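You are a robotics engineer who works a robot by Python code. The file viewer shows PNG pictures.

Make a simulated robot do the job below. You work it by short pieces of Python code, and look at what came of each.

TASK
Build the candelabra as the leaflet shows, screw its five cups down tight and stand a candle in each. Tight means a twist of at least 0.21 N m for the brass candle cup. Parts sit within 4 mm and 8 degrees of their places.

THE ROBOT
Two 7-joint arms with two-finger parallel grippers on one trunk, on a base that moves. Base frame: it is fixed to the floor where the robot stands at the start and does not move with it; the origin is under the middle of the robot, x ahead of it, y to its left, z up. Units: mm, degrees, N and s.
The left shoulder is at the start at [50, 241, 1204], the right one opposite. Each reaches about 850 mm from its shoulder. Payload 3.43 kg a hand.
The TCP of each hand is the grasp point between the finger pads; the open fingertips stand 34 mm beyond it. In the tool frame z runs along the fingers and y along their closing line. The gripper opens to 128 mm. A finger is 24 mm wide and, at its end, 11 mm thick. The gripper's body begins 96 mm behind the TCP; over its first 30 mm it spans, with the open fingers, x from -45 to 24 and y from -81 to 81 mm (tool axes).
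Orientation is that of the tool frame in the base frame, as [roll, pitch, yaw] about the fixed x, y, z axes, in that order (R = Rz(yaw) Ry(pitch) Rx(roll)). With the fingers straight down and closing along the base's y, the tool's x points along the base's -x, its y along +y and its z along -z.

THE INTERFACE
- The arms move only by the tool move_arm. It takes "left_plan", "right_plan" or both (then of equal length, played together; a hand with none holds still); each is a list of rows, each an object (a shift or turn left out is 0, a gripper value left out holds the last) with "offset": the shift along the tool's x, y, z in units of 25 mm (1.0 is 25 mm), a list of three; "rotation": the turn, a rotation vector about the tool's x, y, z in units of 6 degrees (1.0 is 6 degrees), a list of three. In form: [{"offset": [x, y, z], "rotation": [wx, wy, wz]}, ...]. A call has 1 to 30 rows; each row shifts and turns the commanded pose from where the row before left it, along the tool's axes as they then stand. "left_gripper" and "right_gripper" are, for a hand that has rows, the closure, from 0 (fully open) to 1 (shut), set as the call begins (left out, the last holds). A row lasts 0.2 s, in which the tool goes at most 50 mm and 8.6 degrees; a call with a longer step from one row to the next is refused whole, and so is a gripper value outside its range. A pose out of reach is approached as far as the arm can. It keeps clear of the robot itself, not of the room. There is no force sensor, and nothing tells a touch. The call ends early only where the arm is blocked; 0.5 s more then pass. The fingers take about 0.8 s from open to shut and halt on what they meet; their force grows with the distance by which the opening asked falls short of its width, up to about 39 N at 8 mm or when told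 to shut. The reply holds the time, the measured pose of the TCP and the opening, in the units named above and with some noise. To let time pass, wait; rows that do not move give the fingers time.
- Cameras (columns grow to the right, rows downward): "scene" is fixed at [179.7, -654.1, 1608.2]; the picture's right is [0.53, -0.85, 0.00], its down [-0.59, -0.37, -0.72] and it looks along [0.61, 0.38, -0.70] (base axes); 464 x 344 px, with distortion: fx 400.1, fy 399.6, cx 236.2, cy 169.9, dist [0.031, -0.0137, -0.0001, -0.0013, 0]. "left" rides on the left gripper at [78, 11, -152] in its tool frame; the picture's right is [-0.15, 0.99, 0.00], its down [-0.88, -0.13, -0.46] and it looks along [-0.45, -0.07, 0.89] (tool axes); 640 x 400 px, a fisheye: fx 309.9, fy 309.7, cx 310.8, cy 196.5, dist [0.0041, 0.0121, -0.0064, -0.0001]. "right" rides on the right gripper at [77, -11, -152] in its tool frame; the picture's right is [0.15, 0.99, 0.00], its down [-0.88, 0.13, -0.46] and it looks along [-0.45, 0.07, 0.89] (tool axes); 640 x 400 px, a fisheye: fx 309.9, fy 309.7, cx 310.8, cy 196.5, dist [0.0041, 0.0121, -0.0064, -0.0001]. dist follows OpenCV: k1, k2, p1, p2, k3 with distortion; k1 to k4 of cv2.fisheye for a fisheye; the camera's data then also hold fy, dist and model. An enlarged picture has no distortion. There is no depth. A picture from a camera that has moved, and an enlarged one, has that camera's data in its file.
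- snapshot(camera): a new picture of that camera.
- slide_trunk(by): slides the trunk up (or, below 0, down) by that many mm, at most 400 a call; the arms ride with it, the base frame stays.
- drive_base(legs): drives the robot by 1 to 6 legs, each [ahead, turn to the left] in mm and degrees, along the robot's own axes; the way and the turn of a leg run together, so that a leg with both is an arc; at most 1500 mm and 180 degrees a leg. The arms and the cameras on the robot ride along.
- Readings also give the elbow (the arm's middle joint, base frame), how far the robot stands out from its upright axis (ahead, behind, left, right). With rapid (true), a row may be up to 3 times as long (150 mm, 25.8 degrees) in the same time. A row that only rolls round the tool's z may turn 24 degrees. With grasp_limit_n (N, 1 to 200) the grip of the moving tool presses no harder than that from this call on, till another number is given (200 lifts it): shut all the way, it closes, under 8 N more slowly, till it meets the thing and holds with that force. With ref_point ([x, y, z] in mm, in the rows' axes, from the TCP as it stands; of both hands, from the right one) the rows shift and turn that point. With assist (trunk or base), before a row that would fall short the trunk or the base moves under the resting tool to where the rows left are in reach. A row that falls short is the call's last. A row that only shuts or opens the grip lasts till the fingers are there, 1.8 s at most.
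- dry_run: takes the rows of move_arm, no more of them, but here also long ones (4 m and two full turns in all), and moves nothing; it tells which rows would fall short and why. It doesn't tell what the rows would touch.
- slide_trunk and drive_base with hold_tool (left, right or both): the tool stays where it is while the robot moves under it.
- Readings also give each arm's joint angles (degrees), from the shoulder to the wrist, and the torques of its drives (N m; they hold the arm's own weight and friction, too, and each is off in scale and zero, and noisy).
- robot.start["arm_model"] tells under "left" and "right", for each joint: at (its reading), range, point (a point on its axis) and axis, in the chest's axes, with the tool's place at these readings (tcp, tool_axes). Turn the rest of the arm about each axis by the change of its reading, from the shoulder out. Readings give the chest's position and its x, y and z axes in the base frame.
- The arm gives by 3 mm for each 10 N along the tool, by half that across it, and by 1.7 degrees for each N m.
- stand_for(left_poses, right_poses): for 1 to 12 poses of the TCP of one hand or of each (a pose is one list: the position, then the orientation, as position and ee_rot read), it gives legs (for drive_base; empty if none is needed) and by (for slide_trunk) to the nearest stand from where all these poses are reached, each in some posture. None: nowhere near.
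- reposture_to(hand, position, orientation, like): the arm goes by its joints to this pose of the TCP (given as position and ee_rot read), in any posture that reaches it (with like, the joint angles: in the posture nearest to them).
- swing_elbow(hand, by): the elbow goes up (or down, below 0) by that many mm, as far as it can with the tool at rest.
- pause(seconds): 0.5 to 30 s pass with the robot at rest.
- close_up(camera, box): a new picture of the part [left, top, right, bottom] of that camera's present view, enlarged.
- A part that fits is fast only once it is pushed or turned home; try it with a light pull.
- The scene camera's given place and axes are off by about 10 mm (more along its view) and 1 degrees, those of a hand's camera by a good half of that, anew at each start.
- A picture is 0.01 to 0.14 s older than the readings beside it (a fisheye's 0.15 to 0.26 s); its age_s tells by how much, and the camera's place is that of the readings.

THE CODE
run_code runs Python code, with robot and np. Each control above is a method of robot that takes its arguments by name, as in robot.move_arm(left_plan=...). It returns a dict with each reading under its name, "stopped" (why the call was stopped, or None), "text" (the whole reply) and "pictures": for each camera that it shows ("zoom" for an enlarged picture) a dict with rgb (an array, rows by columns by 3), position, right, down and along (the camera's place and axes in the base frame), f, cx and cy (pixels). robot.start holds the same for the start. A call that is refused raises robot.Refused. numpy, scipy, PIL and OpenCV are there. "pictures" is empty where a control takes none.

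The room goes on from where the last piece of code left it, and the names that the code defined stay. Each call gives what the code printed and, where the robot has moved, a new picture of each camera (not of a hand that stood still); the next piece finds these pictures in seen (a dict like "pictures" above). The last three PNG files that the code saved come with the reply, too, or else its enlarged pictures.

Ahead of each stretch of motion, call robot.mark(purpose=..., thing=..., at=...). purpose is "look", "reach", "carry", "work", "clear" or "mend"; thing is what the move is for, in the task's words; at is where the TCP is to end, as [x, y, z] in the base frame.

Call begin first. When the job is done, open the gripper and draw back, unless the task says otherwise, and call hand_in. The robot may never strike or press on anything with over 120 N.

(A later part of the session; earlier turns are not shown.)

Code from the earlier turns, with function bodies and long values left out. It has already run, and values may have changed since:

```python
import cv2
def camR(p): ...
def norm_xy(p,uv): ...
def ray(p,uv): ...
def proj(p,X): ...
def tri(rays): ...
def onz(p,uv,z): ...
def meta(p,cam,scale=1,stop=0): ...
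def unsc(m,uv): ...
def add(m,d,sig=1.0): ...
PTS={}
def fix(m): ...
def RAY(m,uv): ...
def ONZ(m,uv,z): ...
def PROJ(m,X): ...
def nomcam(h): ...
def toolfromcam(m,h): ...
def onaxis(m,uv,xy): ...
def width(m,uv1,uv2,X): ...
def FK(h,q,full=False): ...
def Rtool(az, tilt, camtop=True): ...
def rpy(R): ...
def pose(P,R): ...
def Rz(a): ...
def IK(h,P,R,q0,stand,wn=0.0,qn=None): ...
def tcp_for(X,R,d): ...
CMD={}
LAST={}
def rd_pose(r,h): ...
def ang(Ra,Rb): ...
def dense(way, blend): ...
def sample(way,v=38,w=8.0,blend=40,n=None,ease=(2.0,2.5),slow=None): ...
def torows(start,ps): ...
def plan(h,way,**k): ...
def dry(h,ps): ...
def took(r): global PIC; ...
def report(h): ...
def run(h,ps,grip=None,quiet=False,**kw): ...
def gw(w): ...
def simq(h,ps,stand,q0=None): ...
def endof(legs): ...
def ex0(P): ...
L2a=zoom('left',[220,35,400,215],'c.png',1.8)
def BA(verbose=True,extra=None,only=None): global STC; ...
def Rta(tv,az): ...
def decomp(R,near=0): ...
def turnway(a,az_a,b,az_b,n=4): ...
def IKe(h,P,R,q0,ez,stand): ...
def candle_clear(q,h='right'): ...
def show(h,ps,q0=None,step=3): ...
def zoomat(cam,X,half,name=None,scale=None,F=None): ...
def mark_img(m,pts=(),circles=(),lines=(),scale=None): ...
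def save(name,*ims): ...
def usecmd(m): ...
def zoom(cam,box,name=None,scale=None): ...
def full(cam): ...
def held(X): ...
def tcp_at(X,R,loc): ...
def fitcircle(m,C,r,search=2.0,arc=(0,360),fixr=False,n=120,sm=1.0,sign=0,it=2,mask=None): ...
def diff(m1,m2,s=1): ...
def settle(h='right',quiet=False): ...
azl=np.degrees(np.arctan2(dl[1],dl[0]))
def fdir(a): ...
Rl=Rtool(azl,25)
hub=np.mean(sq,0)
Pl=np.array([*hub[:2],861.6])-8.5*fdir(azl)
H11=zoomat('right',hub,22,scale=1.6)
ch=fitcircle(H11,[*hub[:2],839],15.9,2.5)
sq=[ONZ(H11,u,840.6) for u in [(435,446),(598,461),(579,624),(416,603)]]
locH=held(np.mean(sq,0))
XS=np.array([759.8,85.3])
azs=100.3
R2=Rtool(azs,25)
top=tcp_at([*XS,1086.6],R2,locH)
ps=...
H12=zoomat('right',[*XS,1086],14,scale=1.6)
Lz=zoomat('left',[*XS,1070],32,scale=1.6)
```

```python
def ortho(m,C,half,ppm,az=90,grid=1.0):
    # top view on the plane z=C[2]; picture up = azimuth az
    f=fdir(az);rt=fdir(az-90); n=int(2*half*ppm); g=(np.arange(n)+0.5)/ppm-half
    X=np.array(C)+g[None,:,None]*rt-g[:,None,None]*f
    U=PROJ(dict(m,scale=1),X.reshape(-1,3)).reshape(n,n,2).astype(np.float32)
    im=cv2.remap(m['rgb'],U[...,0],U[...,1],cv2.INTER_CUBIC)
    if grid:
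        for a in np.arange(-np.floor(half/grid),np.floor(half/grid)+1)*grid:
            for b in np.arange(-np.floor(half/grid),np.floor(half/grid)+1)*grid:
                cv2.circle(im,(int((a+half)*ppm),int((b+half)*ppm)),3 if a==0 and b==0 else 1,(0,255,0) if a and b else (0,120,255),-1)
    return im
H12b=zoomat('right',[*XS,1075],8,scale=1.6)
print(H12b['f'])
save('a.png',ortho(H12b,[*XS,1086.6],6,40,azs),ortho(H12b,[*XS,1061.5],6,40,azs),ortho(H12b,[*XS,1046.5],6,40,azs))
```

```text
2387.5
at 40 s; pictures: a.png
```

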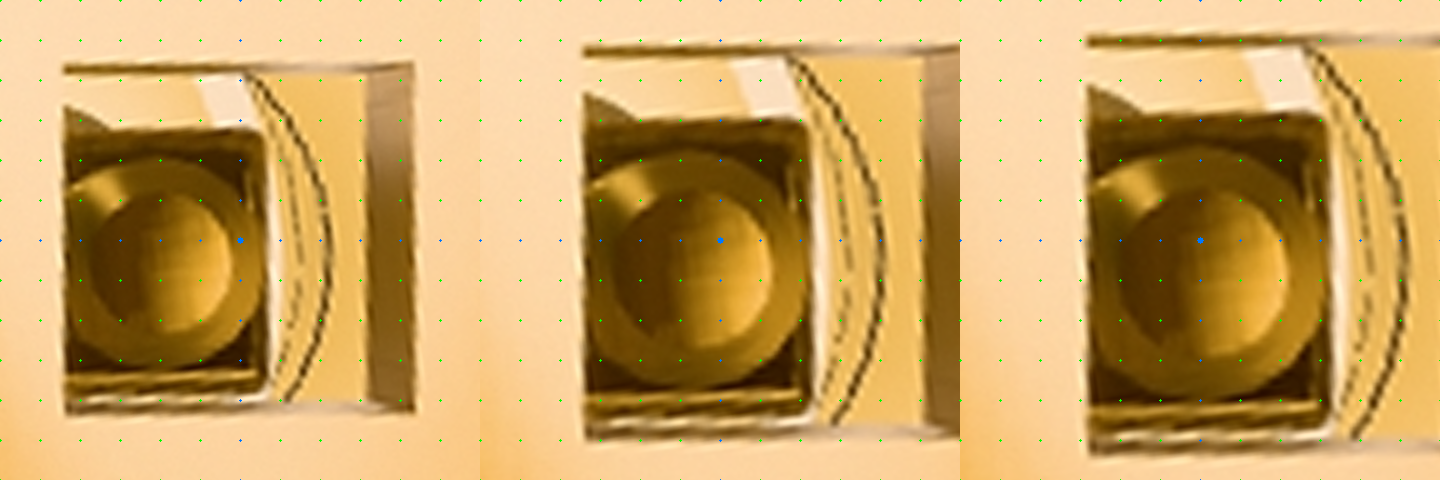

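```python
XS=XS+(-0.8*fdir(azs-90)-0.76*fdir(azs))[:2]; azs=102.3; R2=Rtool(azs,25); print(XS)
r=run('right',plan('right',[(tcp_at([*XS,1080],R2,locH),R2),(tcp_at([*XS,1066],R2,locH),R2)],v=7,blend=3),quiet=True); settle()
Hb=zoomat('right',[*XS,1060],8,scale=1.6)
save('a.png',ortho(Hb,[*XS,1066],6,40,azs),ortho(Hb,[*XS,1061.5],6,40,azs),ortho(Hb,[*XS,1046.5],6,40,azs))
Lz=zoomat('left',[*XS,1052],25,scale=1.2); save('b.png',mark_img(Lz,[[*XS,1046.5]]))
```

```text
[759.15  84.41]
right t=41.8 cmd [ 760.76   77.21 1087.  ] read-cmd [ 1.14 -0.81 -0.2 ] rot [-0.12  0.07 -0.26] w 25.4 
   q [-49.7, 127.0, 56.4, 106.3, -48.8, 67.2, -50.1] tq [10.61, 4.47, 8.54, -2.5, 0.6, -0.45, -0.07] elbow [600.6, -261.8, 1324.1] chest [302.3, 164.5, 1202.8]
at 42 s; pictures: scene, right, a.png, b.png
```

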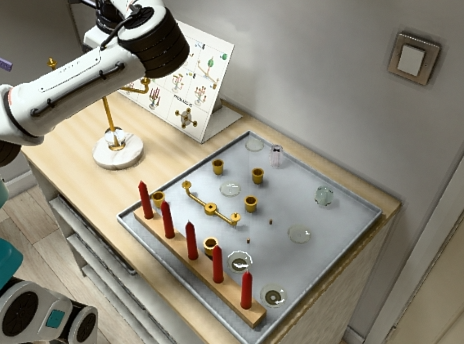

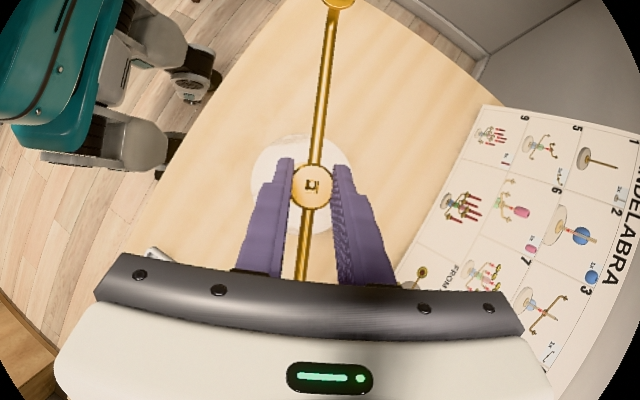

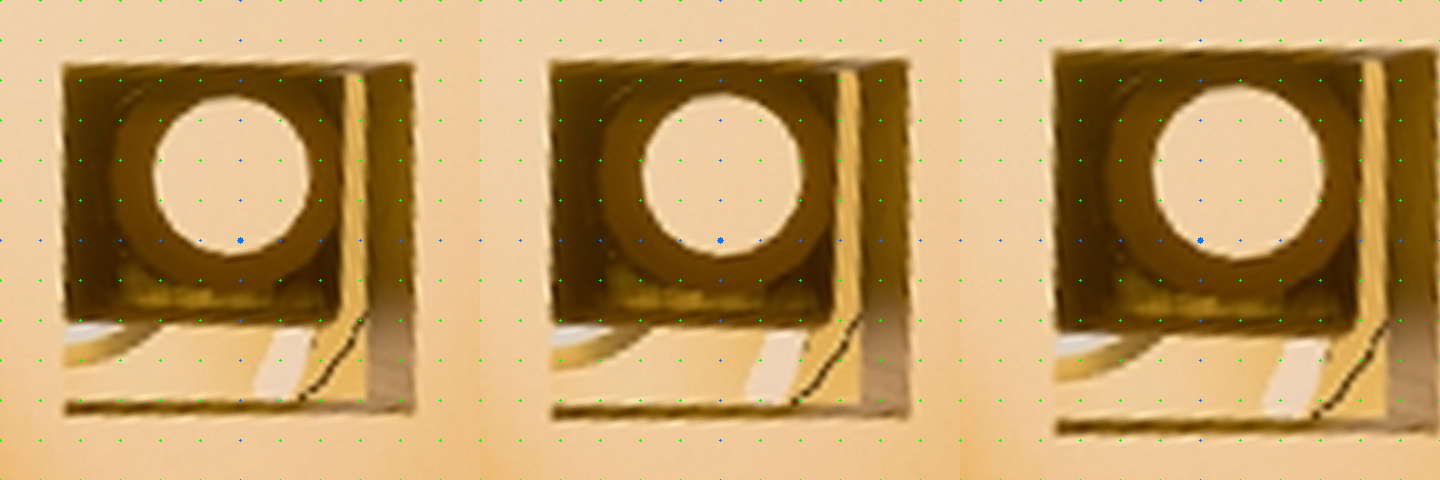

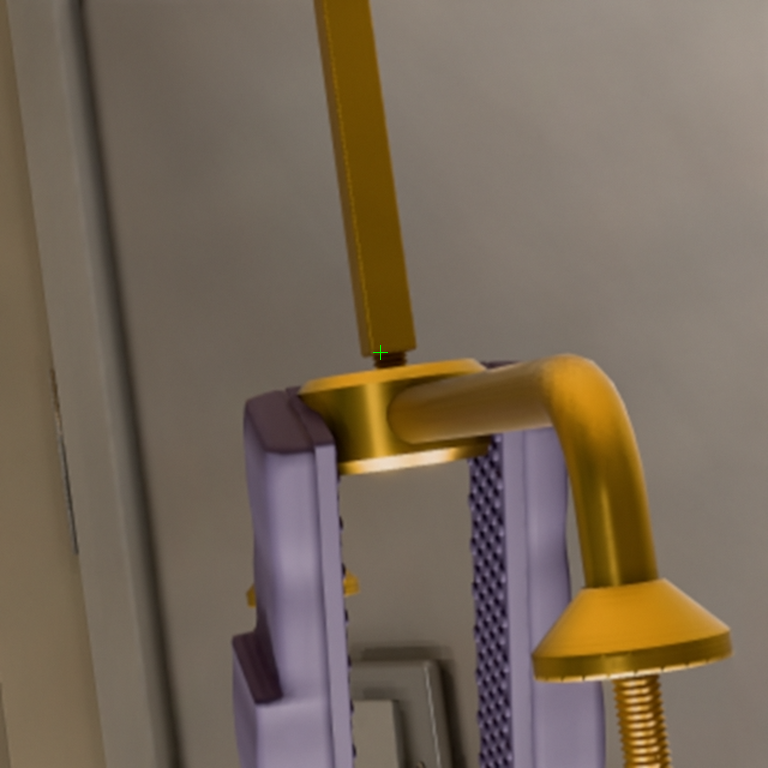

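```python
XS=XS+(1.6*fdir(azs))[:2]; azs=101.3; R2=Rtool(azs,25); print(XS)
r=run('right',plan('right',[(tcp_at([*XS,1065.3],R2,locH),R2)],n=2),quiet=True); settle()
Hb=zoomat('right',[*XS,1060],8,scale=1.6)
save('a.png',ortho(Hb,[*XS,1065.3],6,40,azs),ortho(Hb,[*XS,1061.5],6,40,azs),ortho(Hb,[*XS,1046.5],6,40,azs))
```

```text
[758.81  85.97]
right t=43.0 cmd [ 760.29   78.75 1086.3 ] read-cmd [ 0.21 -0.15  0.1 ] rot [-0.1  -0.02 -0.1 ] w 25.4 
   q [-49.5, 127.1, 56.1, 106.9, -49.0, 66.6, -48.9] tq [10.55, 4.22, 8.58, -2.56, 0.58, -0.46, -0.07] elbow [602.3, -259.8, 1325.3] chest [302.3, 164.5, 1202.8]
at 43 s; pictures: scene, a.png
```

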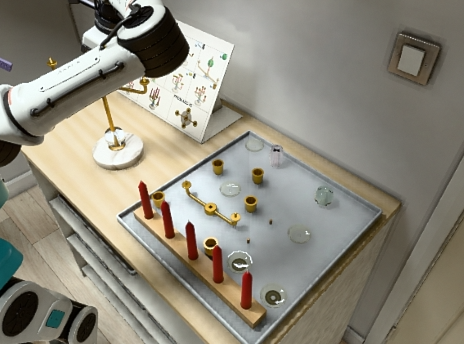

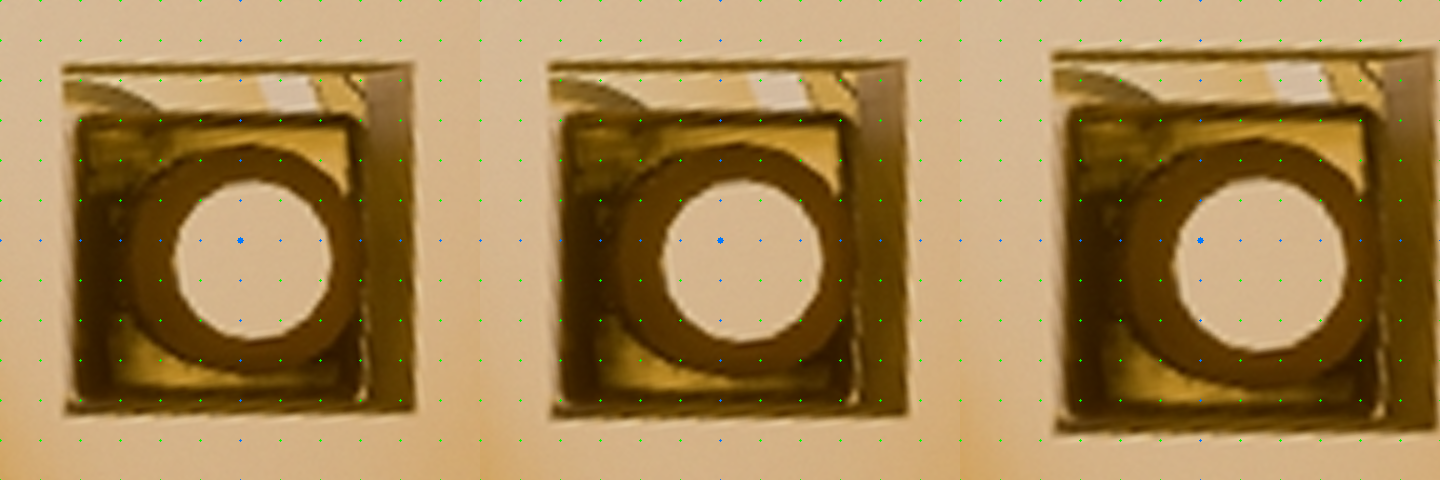

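```python
XS=XS+(0.45*fdir(azs-90)-0.4*fdir(azs))[:2]; print(XS)
ps=[(tcp_at([*XS,z],R2,locH),R2) for z in (1065,1063.8,1062,1060.2,1059)]
r=run('right',ps,quiet=True); settle()
Hb=zoomat('right',[*XS,1056],8,scale=1.6)
save('a.png',ortho(Hb,[*XS,1059],6,40,azs),ortho(Hb,[*XS,1046.5],6,40,azs))
Lz=zoomat('left',[*XS,1052],25,scale=1.2); save('b.png',mark_img(Lz,[[*XS,1046.5]]))
```

```text
[759.33  85.67]
right t=45.0 cmd [ 760.81   78.44 1080.  ] read-cmd [ 0.69 -1.74 -1.1 ] rot [-0.19  0.43  0.01] w 25.4 
   q [-50.2, 127.3, 55.7, 106.7, -49.2, 66.0, -49.3] tq [11.01, 4.5, 9.07, -3.41, 0.27, -1.13, -0.11] elbow [606.1, -260.6, 1323.3] chest [302.0, 164.4, 1202.8]
at 45 s; pictures: scene, right, a.png, b.png
```

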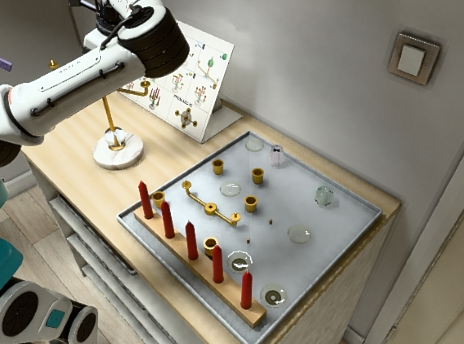

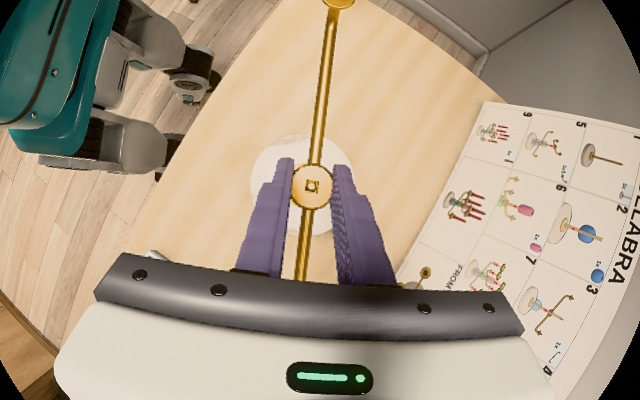

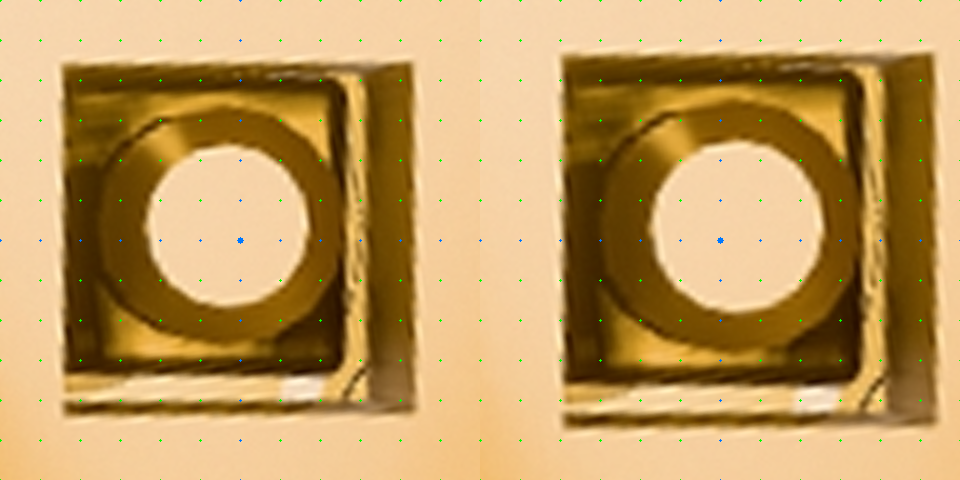

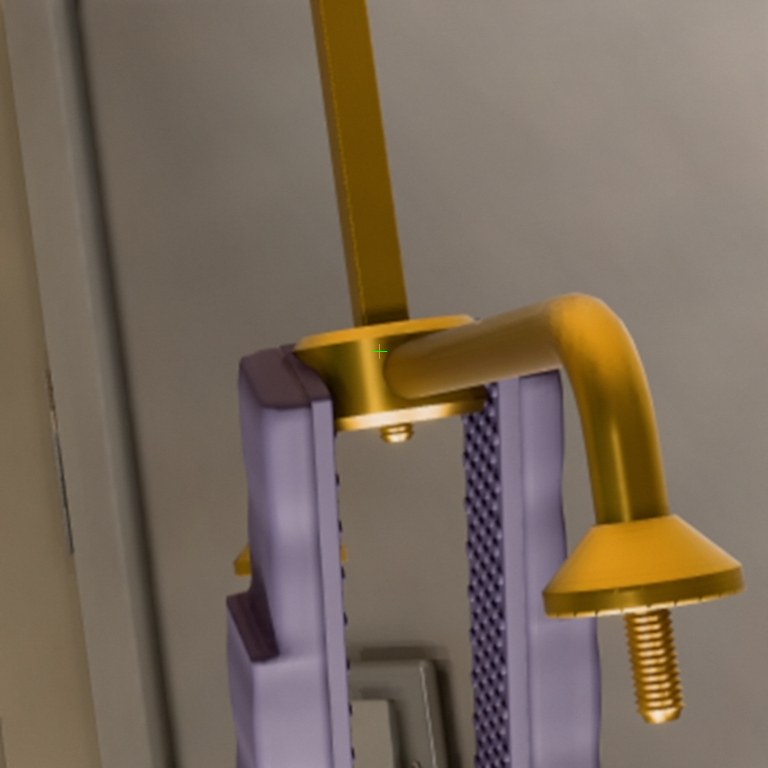

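```python
XS=XS+(-0.3*fdir(azs-90)+0.6*fdir(azs))[:2]; print(XS)
ps=plan('right',[(tcp_at([*XS,1050],R2,locH),R2),(tcp_at([*(XS+[0.4,0]),924.2],R2,locH),R2)],v=16,blend=3,ease=(2,4))
rr=dry('right',ps)
if 'every row' in rr['text']:
    r=run('right',ps,quiet=True); settle()
    Lz=zoomat('left',[*XS,905],50,scale=1.4); save('b.png',mark_img(Lz,[[*XS,907.3],[*XS,924.3]]))
    L7b=zoom('left',[220,35,400,215],scale=1.8); save('a.png',diff(L2a,L7b,1.4))
```

```text
[758.92  86.2 ]
12 rows; every row is in reach
right t=48.1 cmd [760.8   78.97 945.2 ] read-cmd [ 1.1  -0.07  1.6 ] rot [-0.12  0.07 -0.06] w 25.4 
   q [-59.9, 131.4, 42.0, 109.0, -54.7, 44.5, -54.7] tq [10.58, 3.67, 8.31, -0.76, 0.67, -0.74, -0.1] elbow [633.2, -239.3, 1300.9] chest [300.9, 164.4, 1204.1]
at 48 s; pictures: scene, right, b.png, a.png
```

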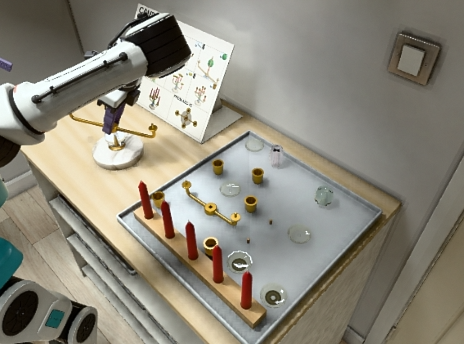

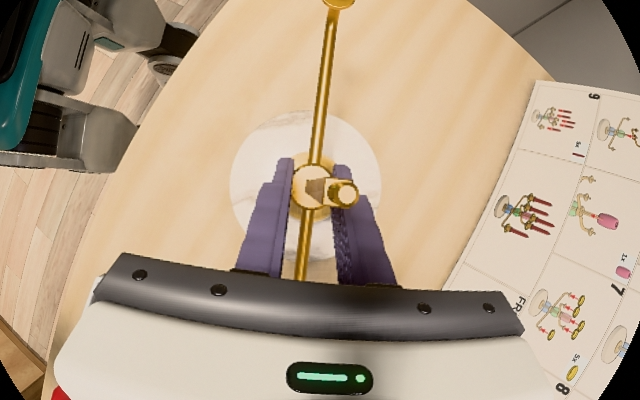

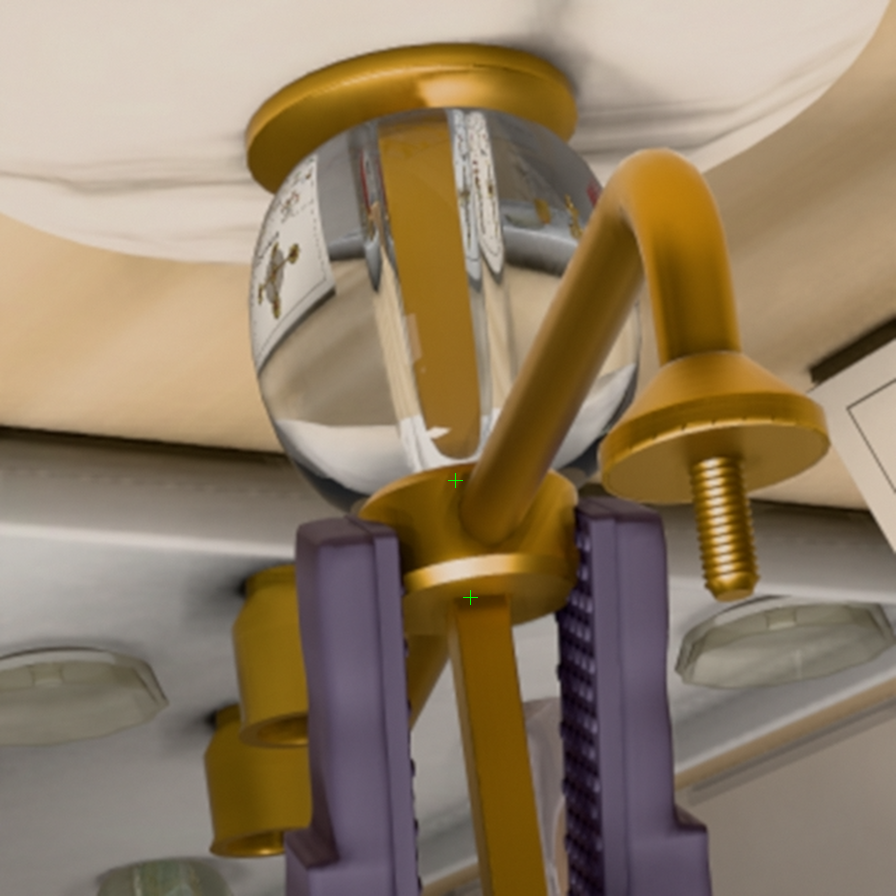

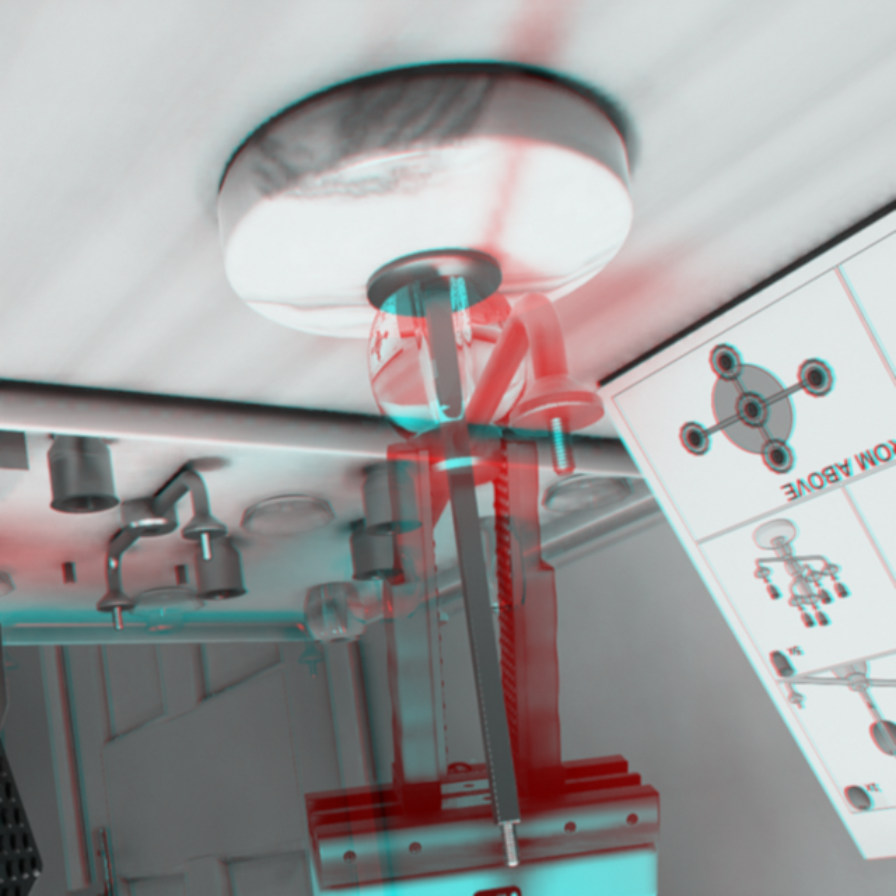

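```python
P,R=CMD['right']
robot.mark(purpose='clear',thing='long arm',at=(P-60*fdir(azs)+[0,0,85]).tolist())
r=run('right',[CMD['right']],grip=gw(46),quiet=True)
Rg=Rtool(-32,25); Xg=np.array([*PTS['greenT'][:2],845.6]); Pg=tcp_for(Xg,Rg,20)
ps=plan('right',[(P-40*fdir(azs)+[0,0,95],R),([800,-220,1040],Rtool(45,25)),(Pg+[0,0,62]-12*fdir(-32),Rg)],blend=[45,130])
rr=dry('right',ps); show('right',ps,step=5)
if 'every row' in rr['text']:
    robot.mark(purpose='reach',thing='green bead',at=Pg.tolist())
    r=run('right',ps,grip=gw(66),quiet=True); settle()
    Hb=zoomat('right',PTS['greenT'],35,scale=1); save('a.png',ortho(Hb,PTS['greenT'],12,25,-32),ortho(Hb,Xg,30,10,-32,grid=4))
    Lz=zoomat('left',[*XS,915],50,scale=1.2); save('b.png',mark_img(Lz,[[*XS,907.3],[*XS,924.3]]))
```

```text
22 rows; every row is in reach
  [-58. 130.  42. 109. -54.  46. -55.] 0.0 [ 627. -246. 1301.] 387 cand 275
  [-36. 107.  37. 110. -60.  66. -45.] 0.0 [ 528. -333. 1276.] 382 cand 293
  [-29.  80.  44. 104. -85.  83. -23.] 0.0 [ 452. -363. 1160.] 405 cand 208
  [ -31.   76.   43.   91. -101.   76.   -2.] 0.0 [ 440. -363. 1144.] 457 cand 186
  [-45.  96.  26.  65. -87.  51.  23.] 0.0 [ 501. -353. 1220.] 536 cand 223
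  [-48.  98.  26.  63. -85.  49.  24.] 0.0 [ 509. -350. 1225.] 541 cand 226
right t=54.2 cmd [ 869.39 -486.34  925.73] read-cmd [ 0.81  0.74 -0.13] rot [ 0.26  0.07 -0.02] w 65.5 
   q [15.1, 75.7, -5.6, 62.9, -115.0, 68.9, 20.1] tq [5.53, 15.88, 7.29, 2.13, -0.11, -0.44, -0.08] elbow [498.7, -347.8, 1135.2] chest [301.2, 165.4, 1203.6]
at 54 s; pictures: scene, right, a.png, b.png
```

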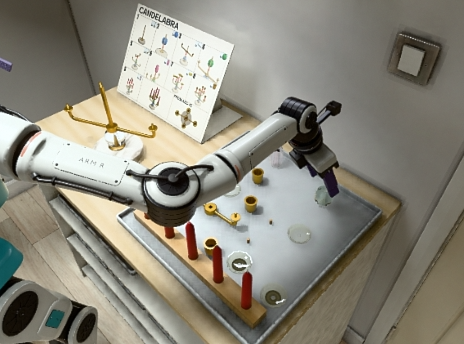

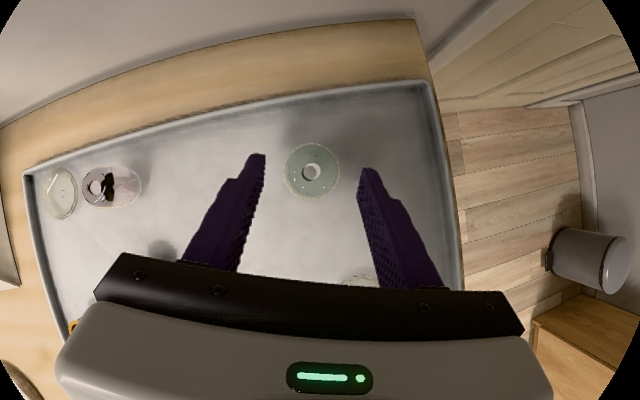

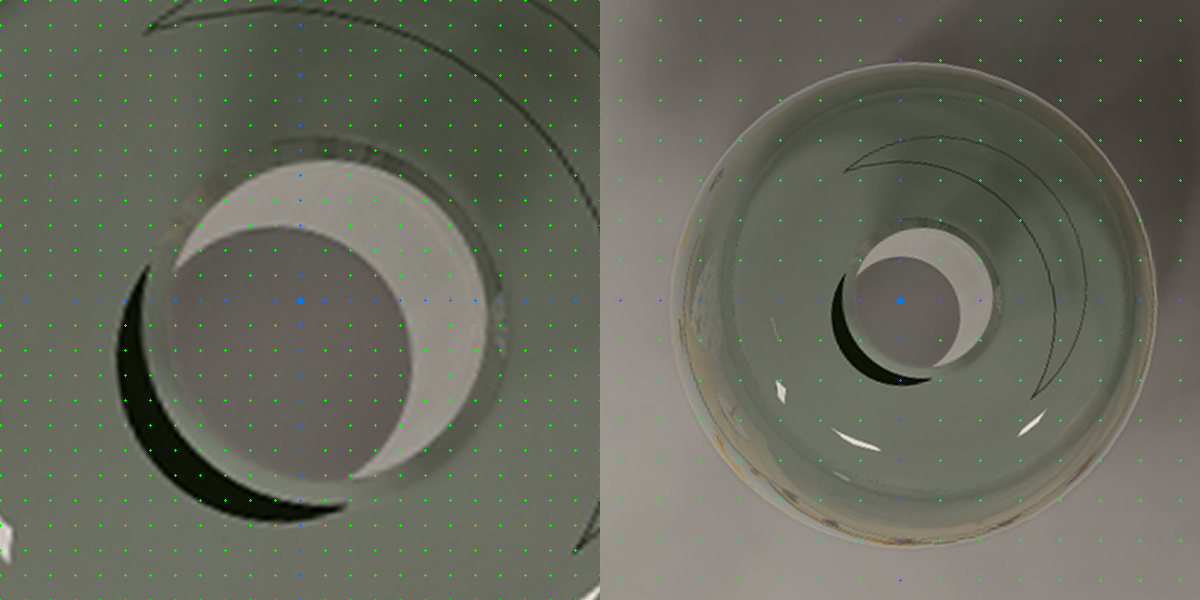

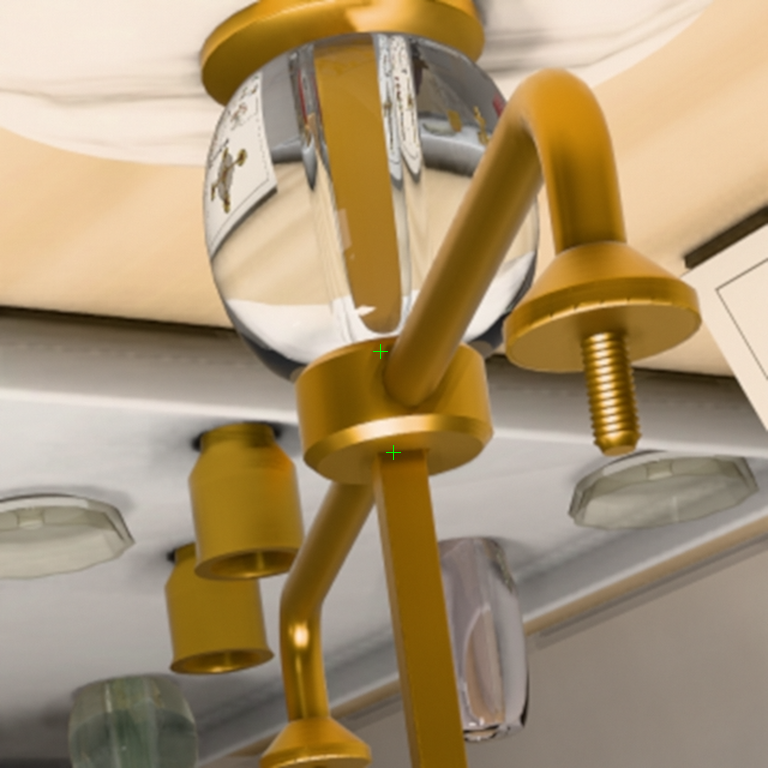

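```python
Xg=Xg+1.3*fdir(-122)-0.4*fdir(-32); Pg=tcp_for(Xg,Rg,20)
r=run('right',plan('right',[(Pg+[0,0,28]-3*fdir(-32),Rg),(Pg,Rg)],v=18,blend=15),quiet=True)
r=run('right',[CMD['right']],grip=1,grasp_limit_n=22,quiet=True); settle()
Hb=zoomat('right',[*Xg[:2],867.6],35,scale=1); save('a.png',ortho(Hb,[*Xg[:2],867.6],12,25,-32),ortho(Hb,Xg,30,10,-32,grid=4))
print(fitcircle(Hb,Xg,24.3,2,((-32-45,-32+45),(148-45,148+45))),Xg)
```

```text
right t=57.5 cmd [ 878.54 -493.59  863.73] read-cmd [-0.24  0.49  0.97] rot [ 0.18  0.12 -0.06] w 47.0 
   q [21.2, 68.3, -10.7, 53.1, -119.3, 62.9, 15.0] tq [6.42, 15.11, 6.33, 2.34, -0.07, -0.44, -0.09] elbow [516.1, -329.0, 1102.6] chest [301.2, 165.3, 1203.6]
(array([ 885.27, -498.32,  845.6 ]), 24.374061439398357, 0.04, 0.77) [ 885.71 -498.07  845.6 ]
at 58 s; pictures: scene, right, a.png
```

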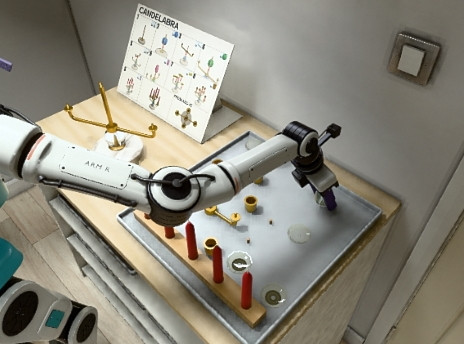

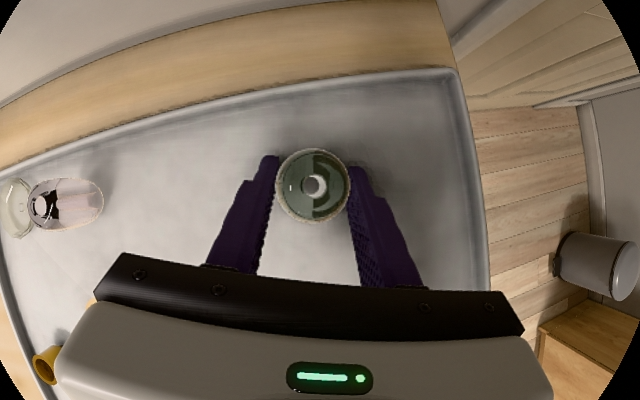

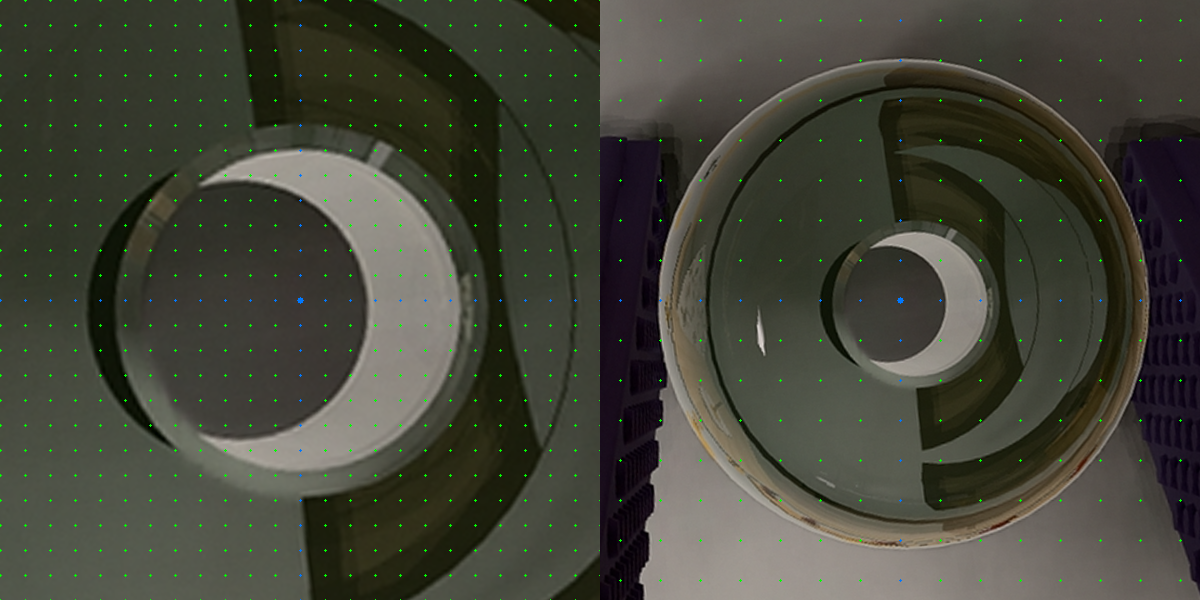

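```python
locG=held(np.array([*Xg[:2],867.6])+0.1*fdir(-122)-0.4*fdir(-32)); print(locG)
XS=np.array([759.3,85.6]); R2=Rtool(85,25); top=tcp_at([*XS,1061.5+8+44],R2,locG)
robot.mark(purpose='carry',thing='green bead',at=tcp_at([*XS,969],R2,locG).tolist())
ps=plan('right',[(Pg+[0,0,100],Rg),(top+[8,-90,24],Rtool(68,25)),(top,R2)],blend=[70,70])
rr=dry('right',ps)
if 'every row' in rr['text']:
    r=run('right',ps,quiet=True); settle()
    Hb=zoomat('right',[*XS,1095],12,scale=1); save('a.png',ortho(Hb,[*XS,1113.5],8,30,85),ortho(Hb,[*XS,1069.5],8,30,85),ortho(Hb,[*XS,1061.5],8,30,85))
    Lz=zoomat('left',[*XS,1080],40,scale=1.2); save('b.png',mark_img(Lz,[[*XS,1061.5]]))
```

```text
[ 8.94  0.1  -0.11]
21 rows; every row is in reach
right t=62.6 cmd [ 758.5    77.59 1109.63] read-cmd [ 0.9  -0.79 -0.43] rot [ 0.22  0.16 -0.22] w 47.0 
   q [-33.6, 129.9, 42.0, 112.2, -45.2, 57.7, -34.1] tq [8.7, 5.39, 7.44, -3.16, 0.34, -0.48, -0.07] elbow [574.8, -259.8, 1369.9] chest [301.5, 164.2, 1201.1]
at 63 s; pictures: scene, right, a.png, b.png
```

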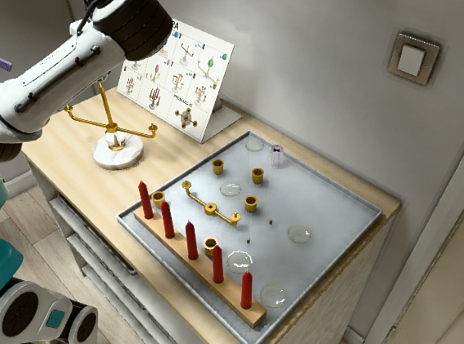

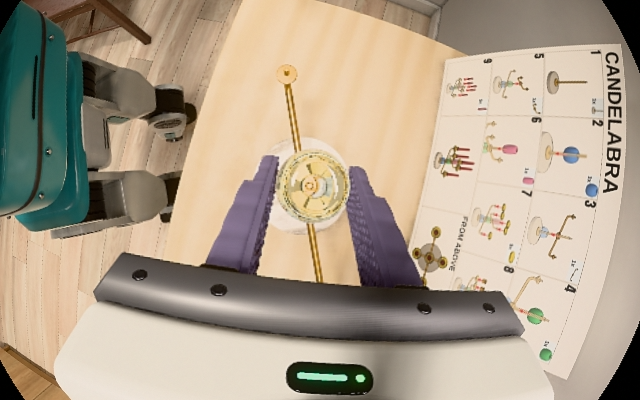

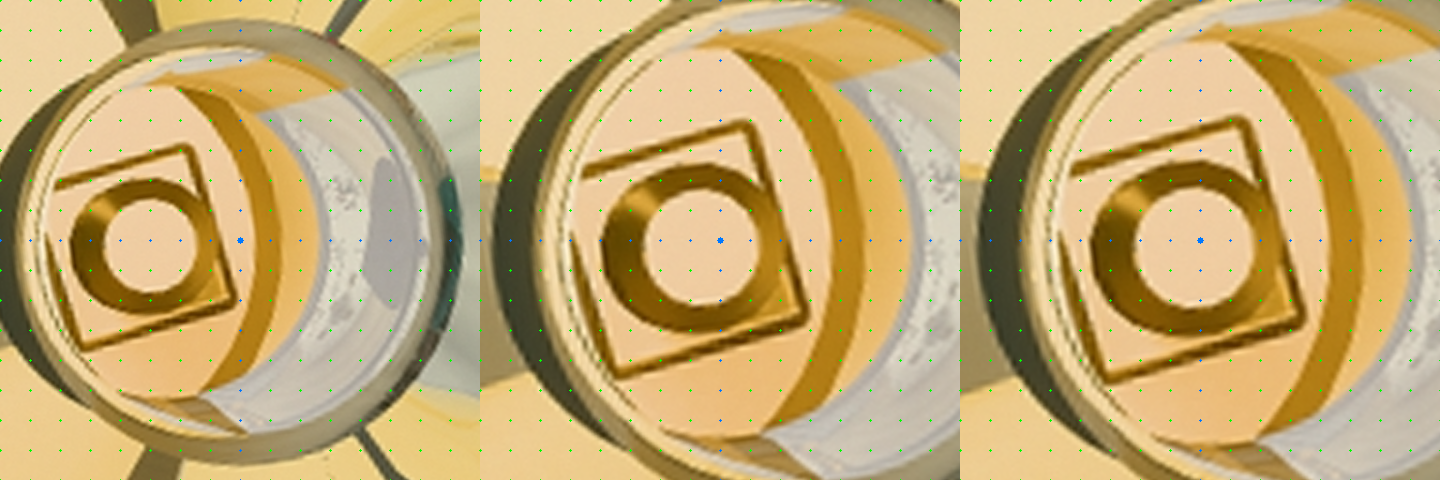

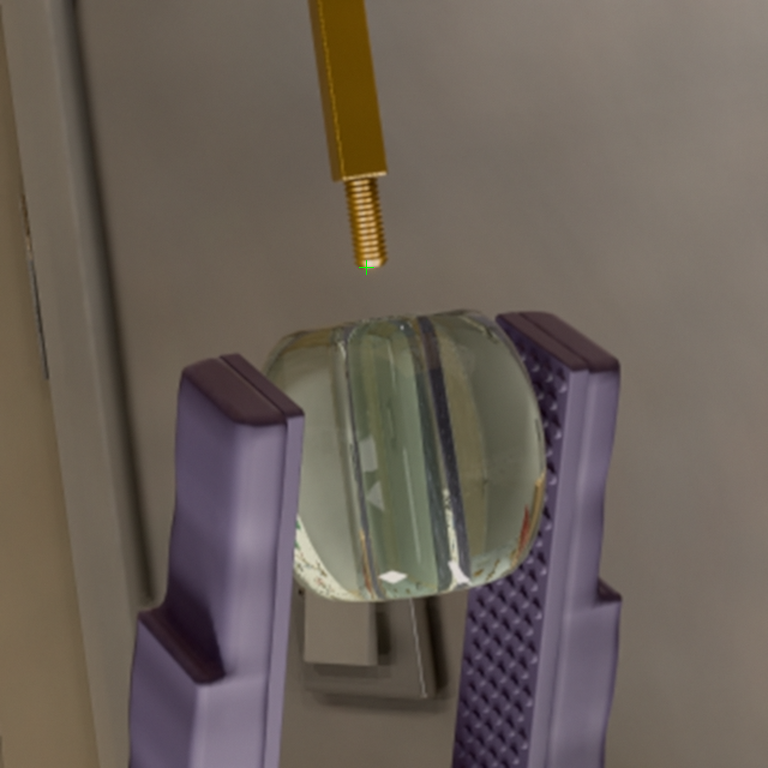

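```python
XS=XS+(-0.25*fdir(-5)-0.2*fdir(85))[:2]
ps=plan('right',[(tcp_at([*XS,968.8],R2,locG),R2)],slow=lambda P: 8 if P[2]>1078 else 18,ease=(1,3))
r=run('right',ps,quiet=True); settle()
Lz=zoomat('left',[*XS,945],45,scale=1.3); save('b.png',mark_img(Lz,[[*XS,925],[*XS,969]]))
```

```text
right t=66.2 cmd [758.23  77.41 964.93] read-cmd [ 1.07 -1.81 -0.53] rot [ 0.22  0.16 -0.22] w 47.0 
   q [-49.6, 131.7, 33.6, 116.7, -59.0, 36.1, -33.1] tq [10.05, 4.4, 7.1, -1.45, 0.26, -0.31, -0.07] elbow [613.8, -245.7, 1328.0] chest [301.9, 166.5, 1203.6]
at 66 s; pictures: scene, right, b.png
```

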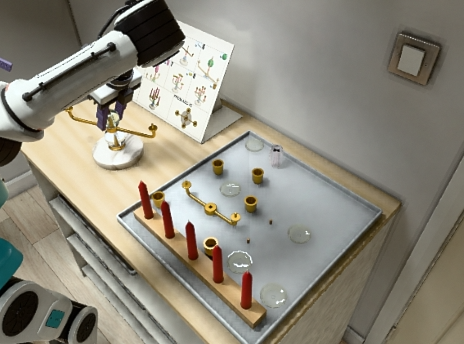

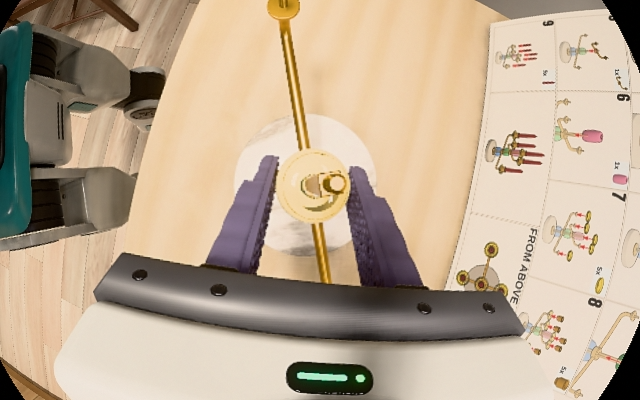

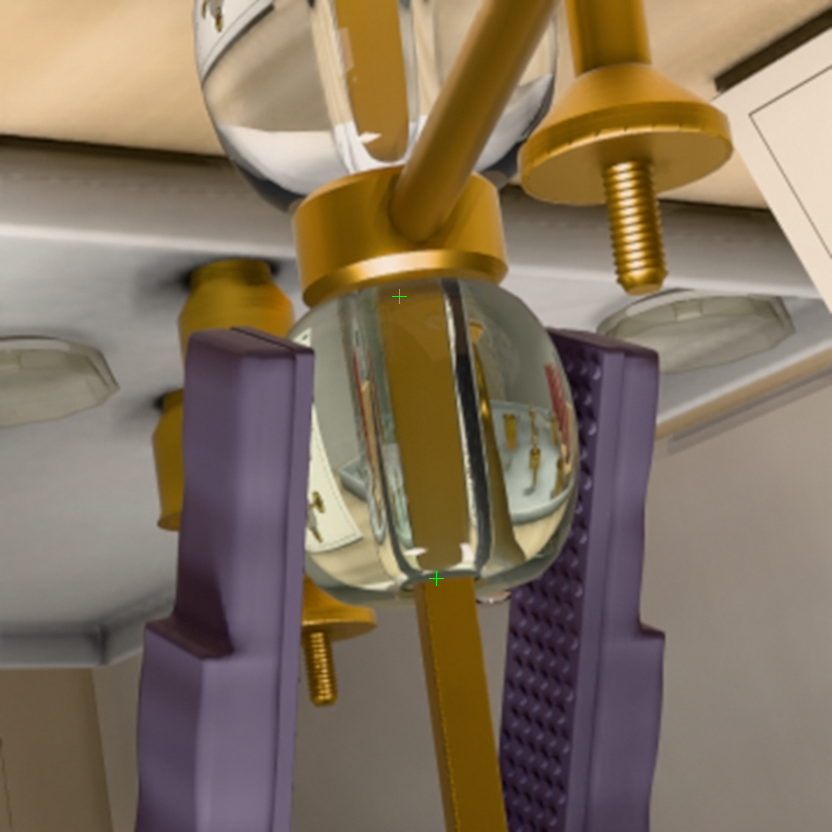

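```python
P,R=CMD['right']
ds=PTS['sL']-PTS['sR']; azh=np.degrees(np.arctan2(ds[1],ds[0])); print(azh,np.linalg.norm(ds),PTS['shub'])
Rs=Rtool(azh,25); Ps=np.array([*PTS['shub'][:2],861.6])-8.5*fdir(azh)
ps=plan('right',[(P-45*fdir(85)+[0,0,75],R),([725,-200,1020],Rs),(Ps+[0,0,70],Rs)],blend=[40,90])
rr=dry('right',ps); q=show('right',ps,step=5)
q=show('right',sample([ps[-1],(Ps,Rs)]),q,step=9)
R2=Rtool(11.3,25); top=tcp_at([*XS,1086.6],R2,locH)
q=show('right',sample([(Ps,Rs),(Ps+[0,0,170],Rs),(top+[0,-60,20],Rtool(20,25)),(top,R2)]),q,step=5)
q=show('right',sample([(top,R2),(top-[0,0,100],R2)]),q,step=9)
```

```text
80.48063318387196 164.0815176425765 [ 711.77 -265.85  840.64]
14 rows; every row is in reach
  [-48. 131.  34. 117. -58.  38. -34.] 0.0 [ 607. -251. 1332.] 353 cand 280
  [-23.  98.  26. 117. -65.  71. -44.] 0.0 [ 494. -353. 1242.] 351 cand 267
  [-27.  67.  46. 104. -83. 101. -66.] 0.0 [ 419. -352. 1099.] 407 cand 166
  [-30.  62.  45.  97. -88.  99. -77.] 0.0 [ 401. -347. 1082.] 434 cand 140
  [-30.  62.  44.  97. -88.  98. -78.] 0.0 [ 400. -346. 1080.] 435 cand 136
  [-29.  59.  35.  93. -92.  91. -83.] 0.0 [ 395. -339. 1065.] 449 cand 102
  [-29.  60.  37.  94. -91.  92. -82.] 0.0 [ 396. -340. 1068.] 446 cand 109
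  [-26.  68.  55. 103. -80. 108. -60.] 0.0 [ 424. -356. 1110.] 412 cand 181
  [-26.  89.  49. 129. -80.  84.  10.] 0.0 [ 475. -362. 1205.] 298 cand 243
  [-35. 136.  55. 127. -80.  67.  74.] 0.0 [ 581. -231. 1388.] 306 cand 321
  [-36. 138.  56. 127. -81.  67.  77.] 0.0 [ 586. -220. 1393.] 309 cand 322
  [-37. 139.  55. 128. -82.  65.  78.] 0.0 [ 589. -218. 1390.] 305 cand 321
  [ -48.  141.   48.  132. -101.   58.   91.] 0.0 [ 626. -200. 1362.] 286 cand 314
at 66 s; pictures: scene
```

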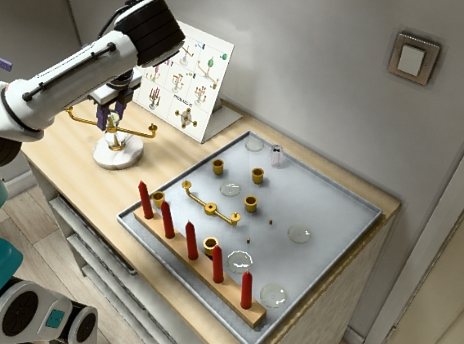

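```python
robot.mark(purpose='clear',thing='green bead',at=(P-45*fdir(85)+[0,0,75]).tolist())
r=run('right',[CMD['right']],grip=gw(62),quiet=True)
robot.mark(purpose='reach',thing='short arm',at=Ps.tolist())
r=run('right',ps,quiet=True); settle()
print(candle_clear(LAST['right_joint angles']))
Hb=zoomat('right',PTS['shub'],30,scale=1); ch=fitcircle(Hb,[*PTS['shub'][:2],839],15.9,2.5); print(ch)
save('a.png',ortho(Hb,[*ch[0][:2],840.6],20,20,azh,grid=2))
Lz=zoomat('left',[*XS,945],45,scale=1.1); save('b.png',mark_img(Lz,[[*XS,925],[*XS,969]]))
```

```text
right t=70.6 cmd [ 710.37 -274.23  931.6 ] read-cmd [ 0.73 -1.47  0.5 ] rot [ 0.08 -0.11 -0.02] w 62.3 
   q [-29.1, 61.3, 45.5, 97.1, -88.5, 100.3, -77.2] tq [2.24, 12.22, 7.19, 2.5, 0.51, -0.05, -0.06] elbow [402.6, -345.0, 1074.8] chest [301.8, 166.4, 1203.9]
138.1680991120063
(array([ 711.67, -265.26,  839.  ]), 14.846708605392777, 0.187, 0.51)
at 71 s; pictures: scene, right, a.png, b.png
```

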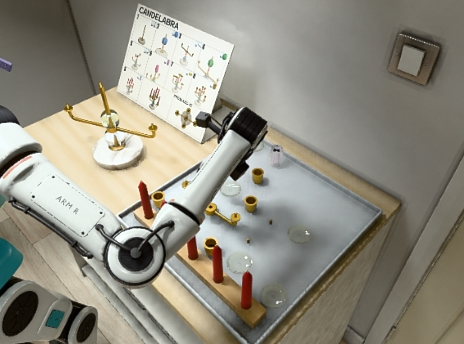

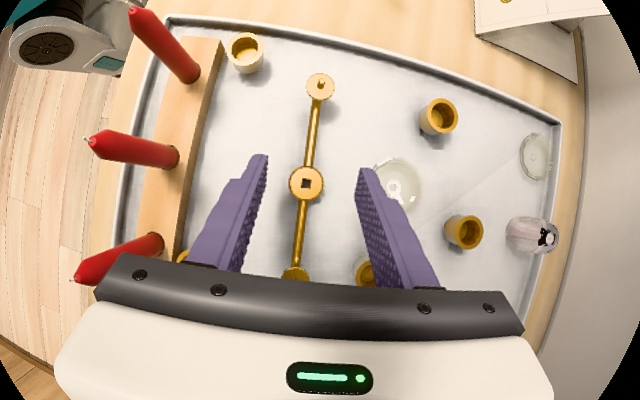

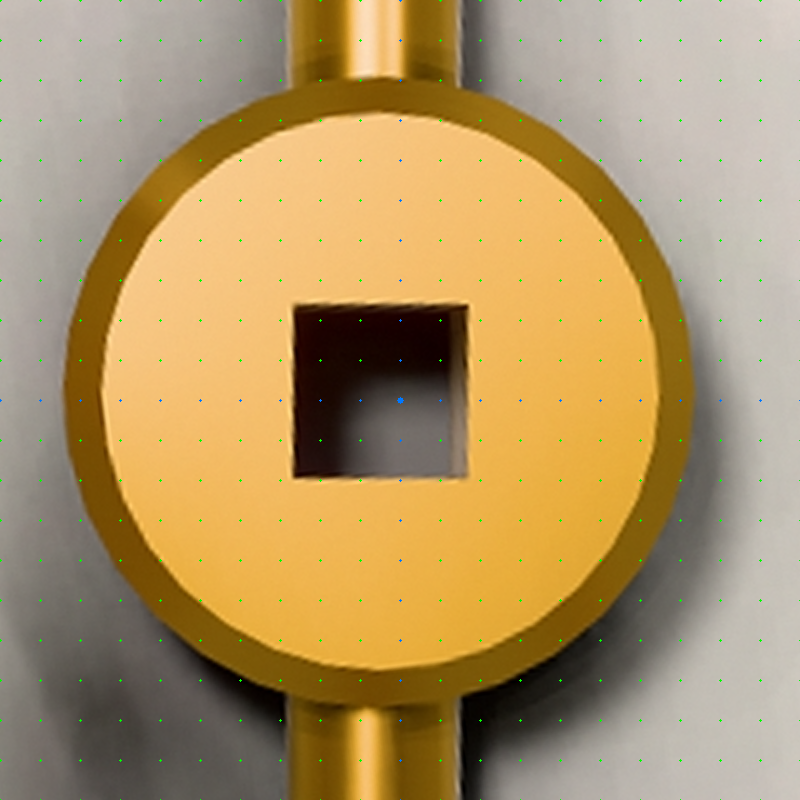

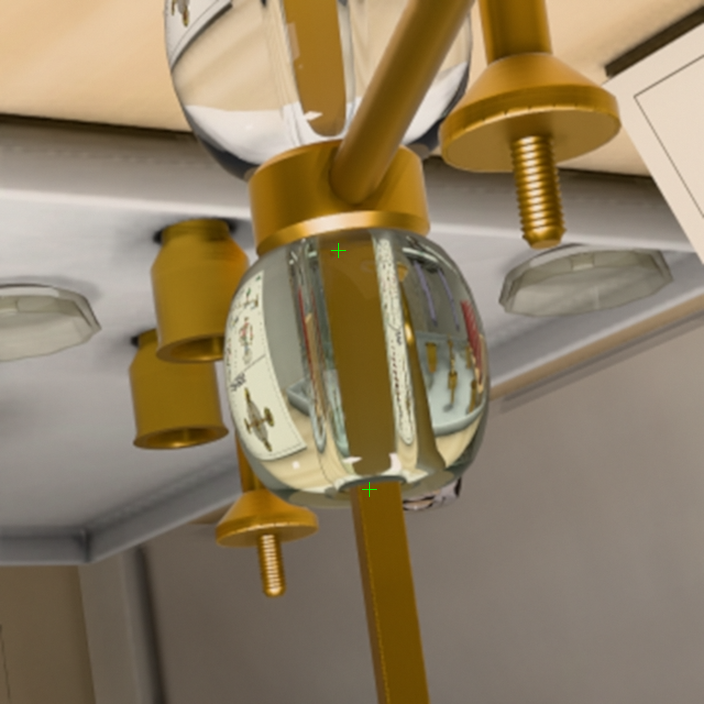

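```python
hub=np.array([*ch[0][:2],840.6])-0.95*fdir(azh-90)+0.45*fdir(azh); Ps=np.array([*hub[:2],861.6])-8.8*fdir(azh)
r=run('right',plan('right',[(Ps+[0,0,22],Rs),(Ps,Rs)],v=16,blend=10),grip=gw(44),quiet=True)
r=run('right',[CMD['right']],grip=1,grasp_limit_n=39,quiet=True); settle()
Hb=zoomat('right',hub,18,scale=1); save('a.png',ortho(Hb,hub,6,40,azh),ortho(Hb,hub,20,12,azh,grid=2))
```

```text
right t=73.9 cmd [ 709.35 -273.34  861.6 ] read-cmd [ 0.25 -1.06  1.  ] rot [ 0.08 -0.11  0.28] w 25.6 
   q [-28.6, 58.0, 36.1, 93.4, -92.6, 91.6, -82.8] tq [2.16, 11.65, 7.27, 2.61, 0.52, 0.05, -0.08] elbow [394.2, -335.1, 1060.0] chest [301.8, 166.5, 1203.9]
at 74 s; pictures: scene, right, a.png
```

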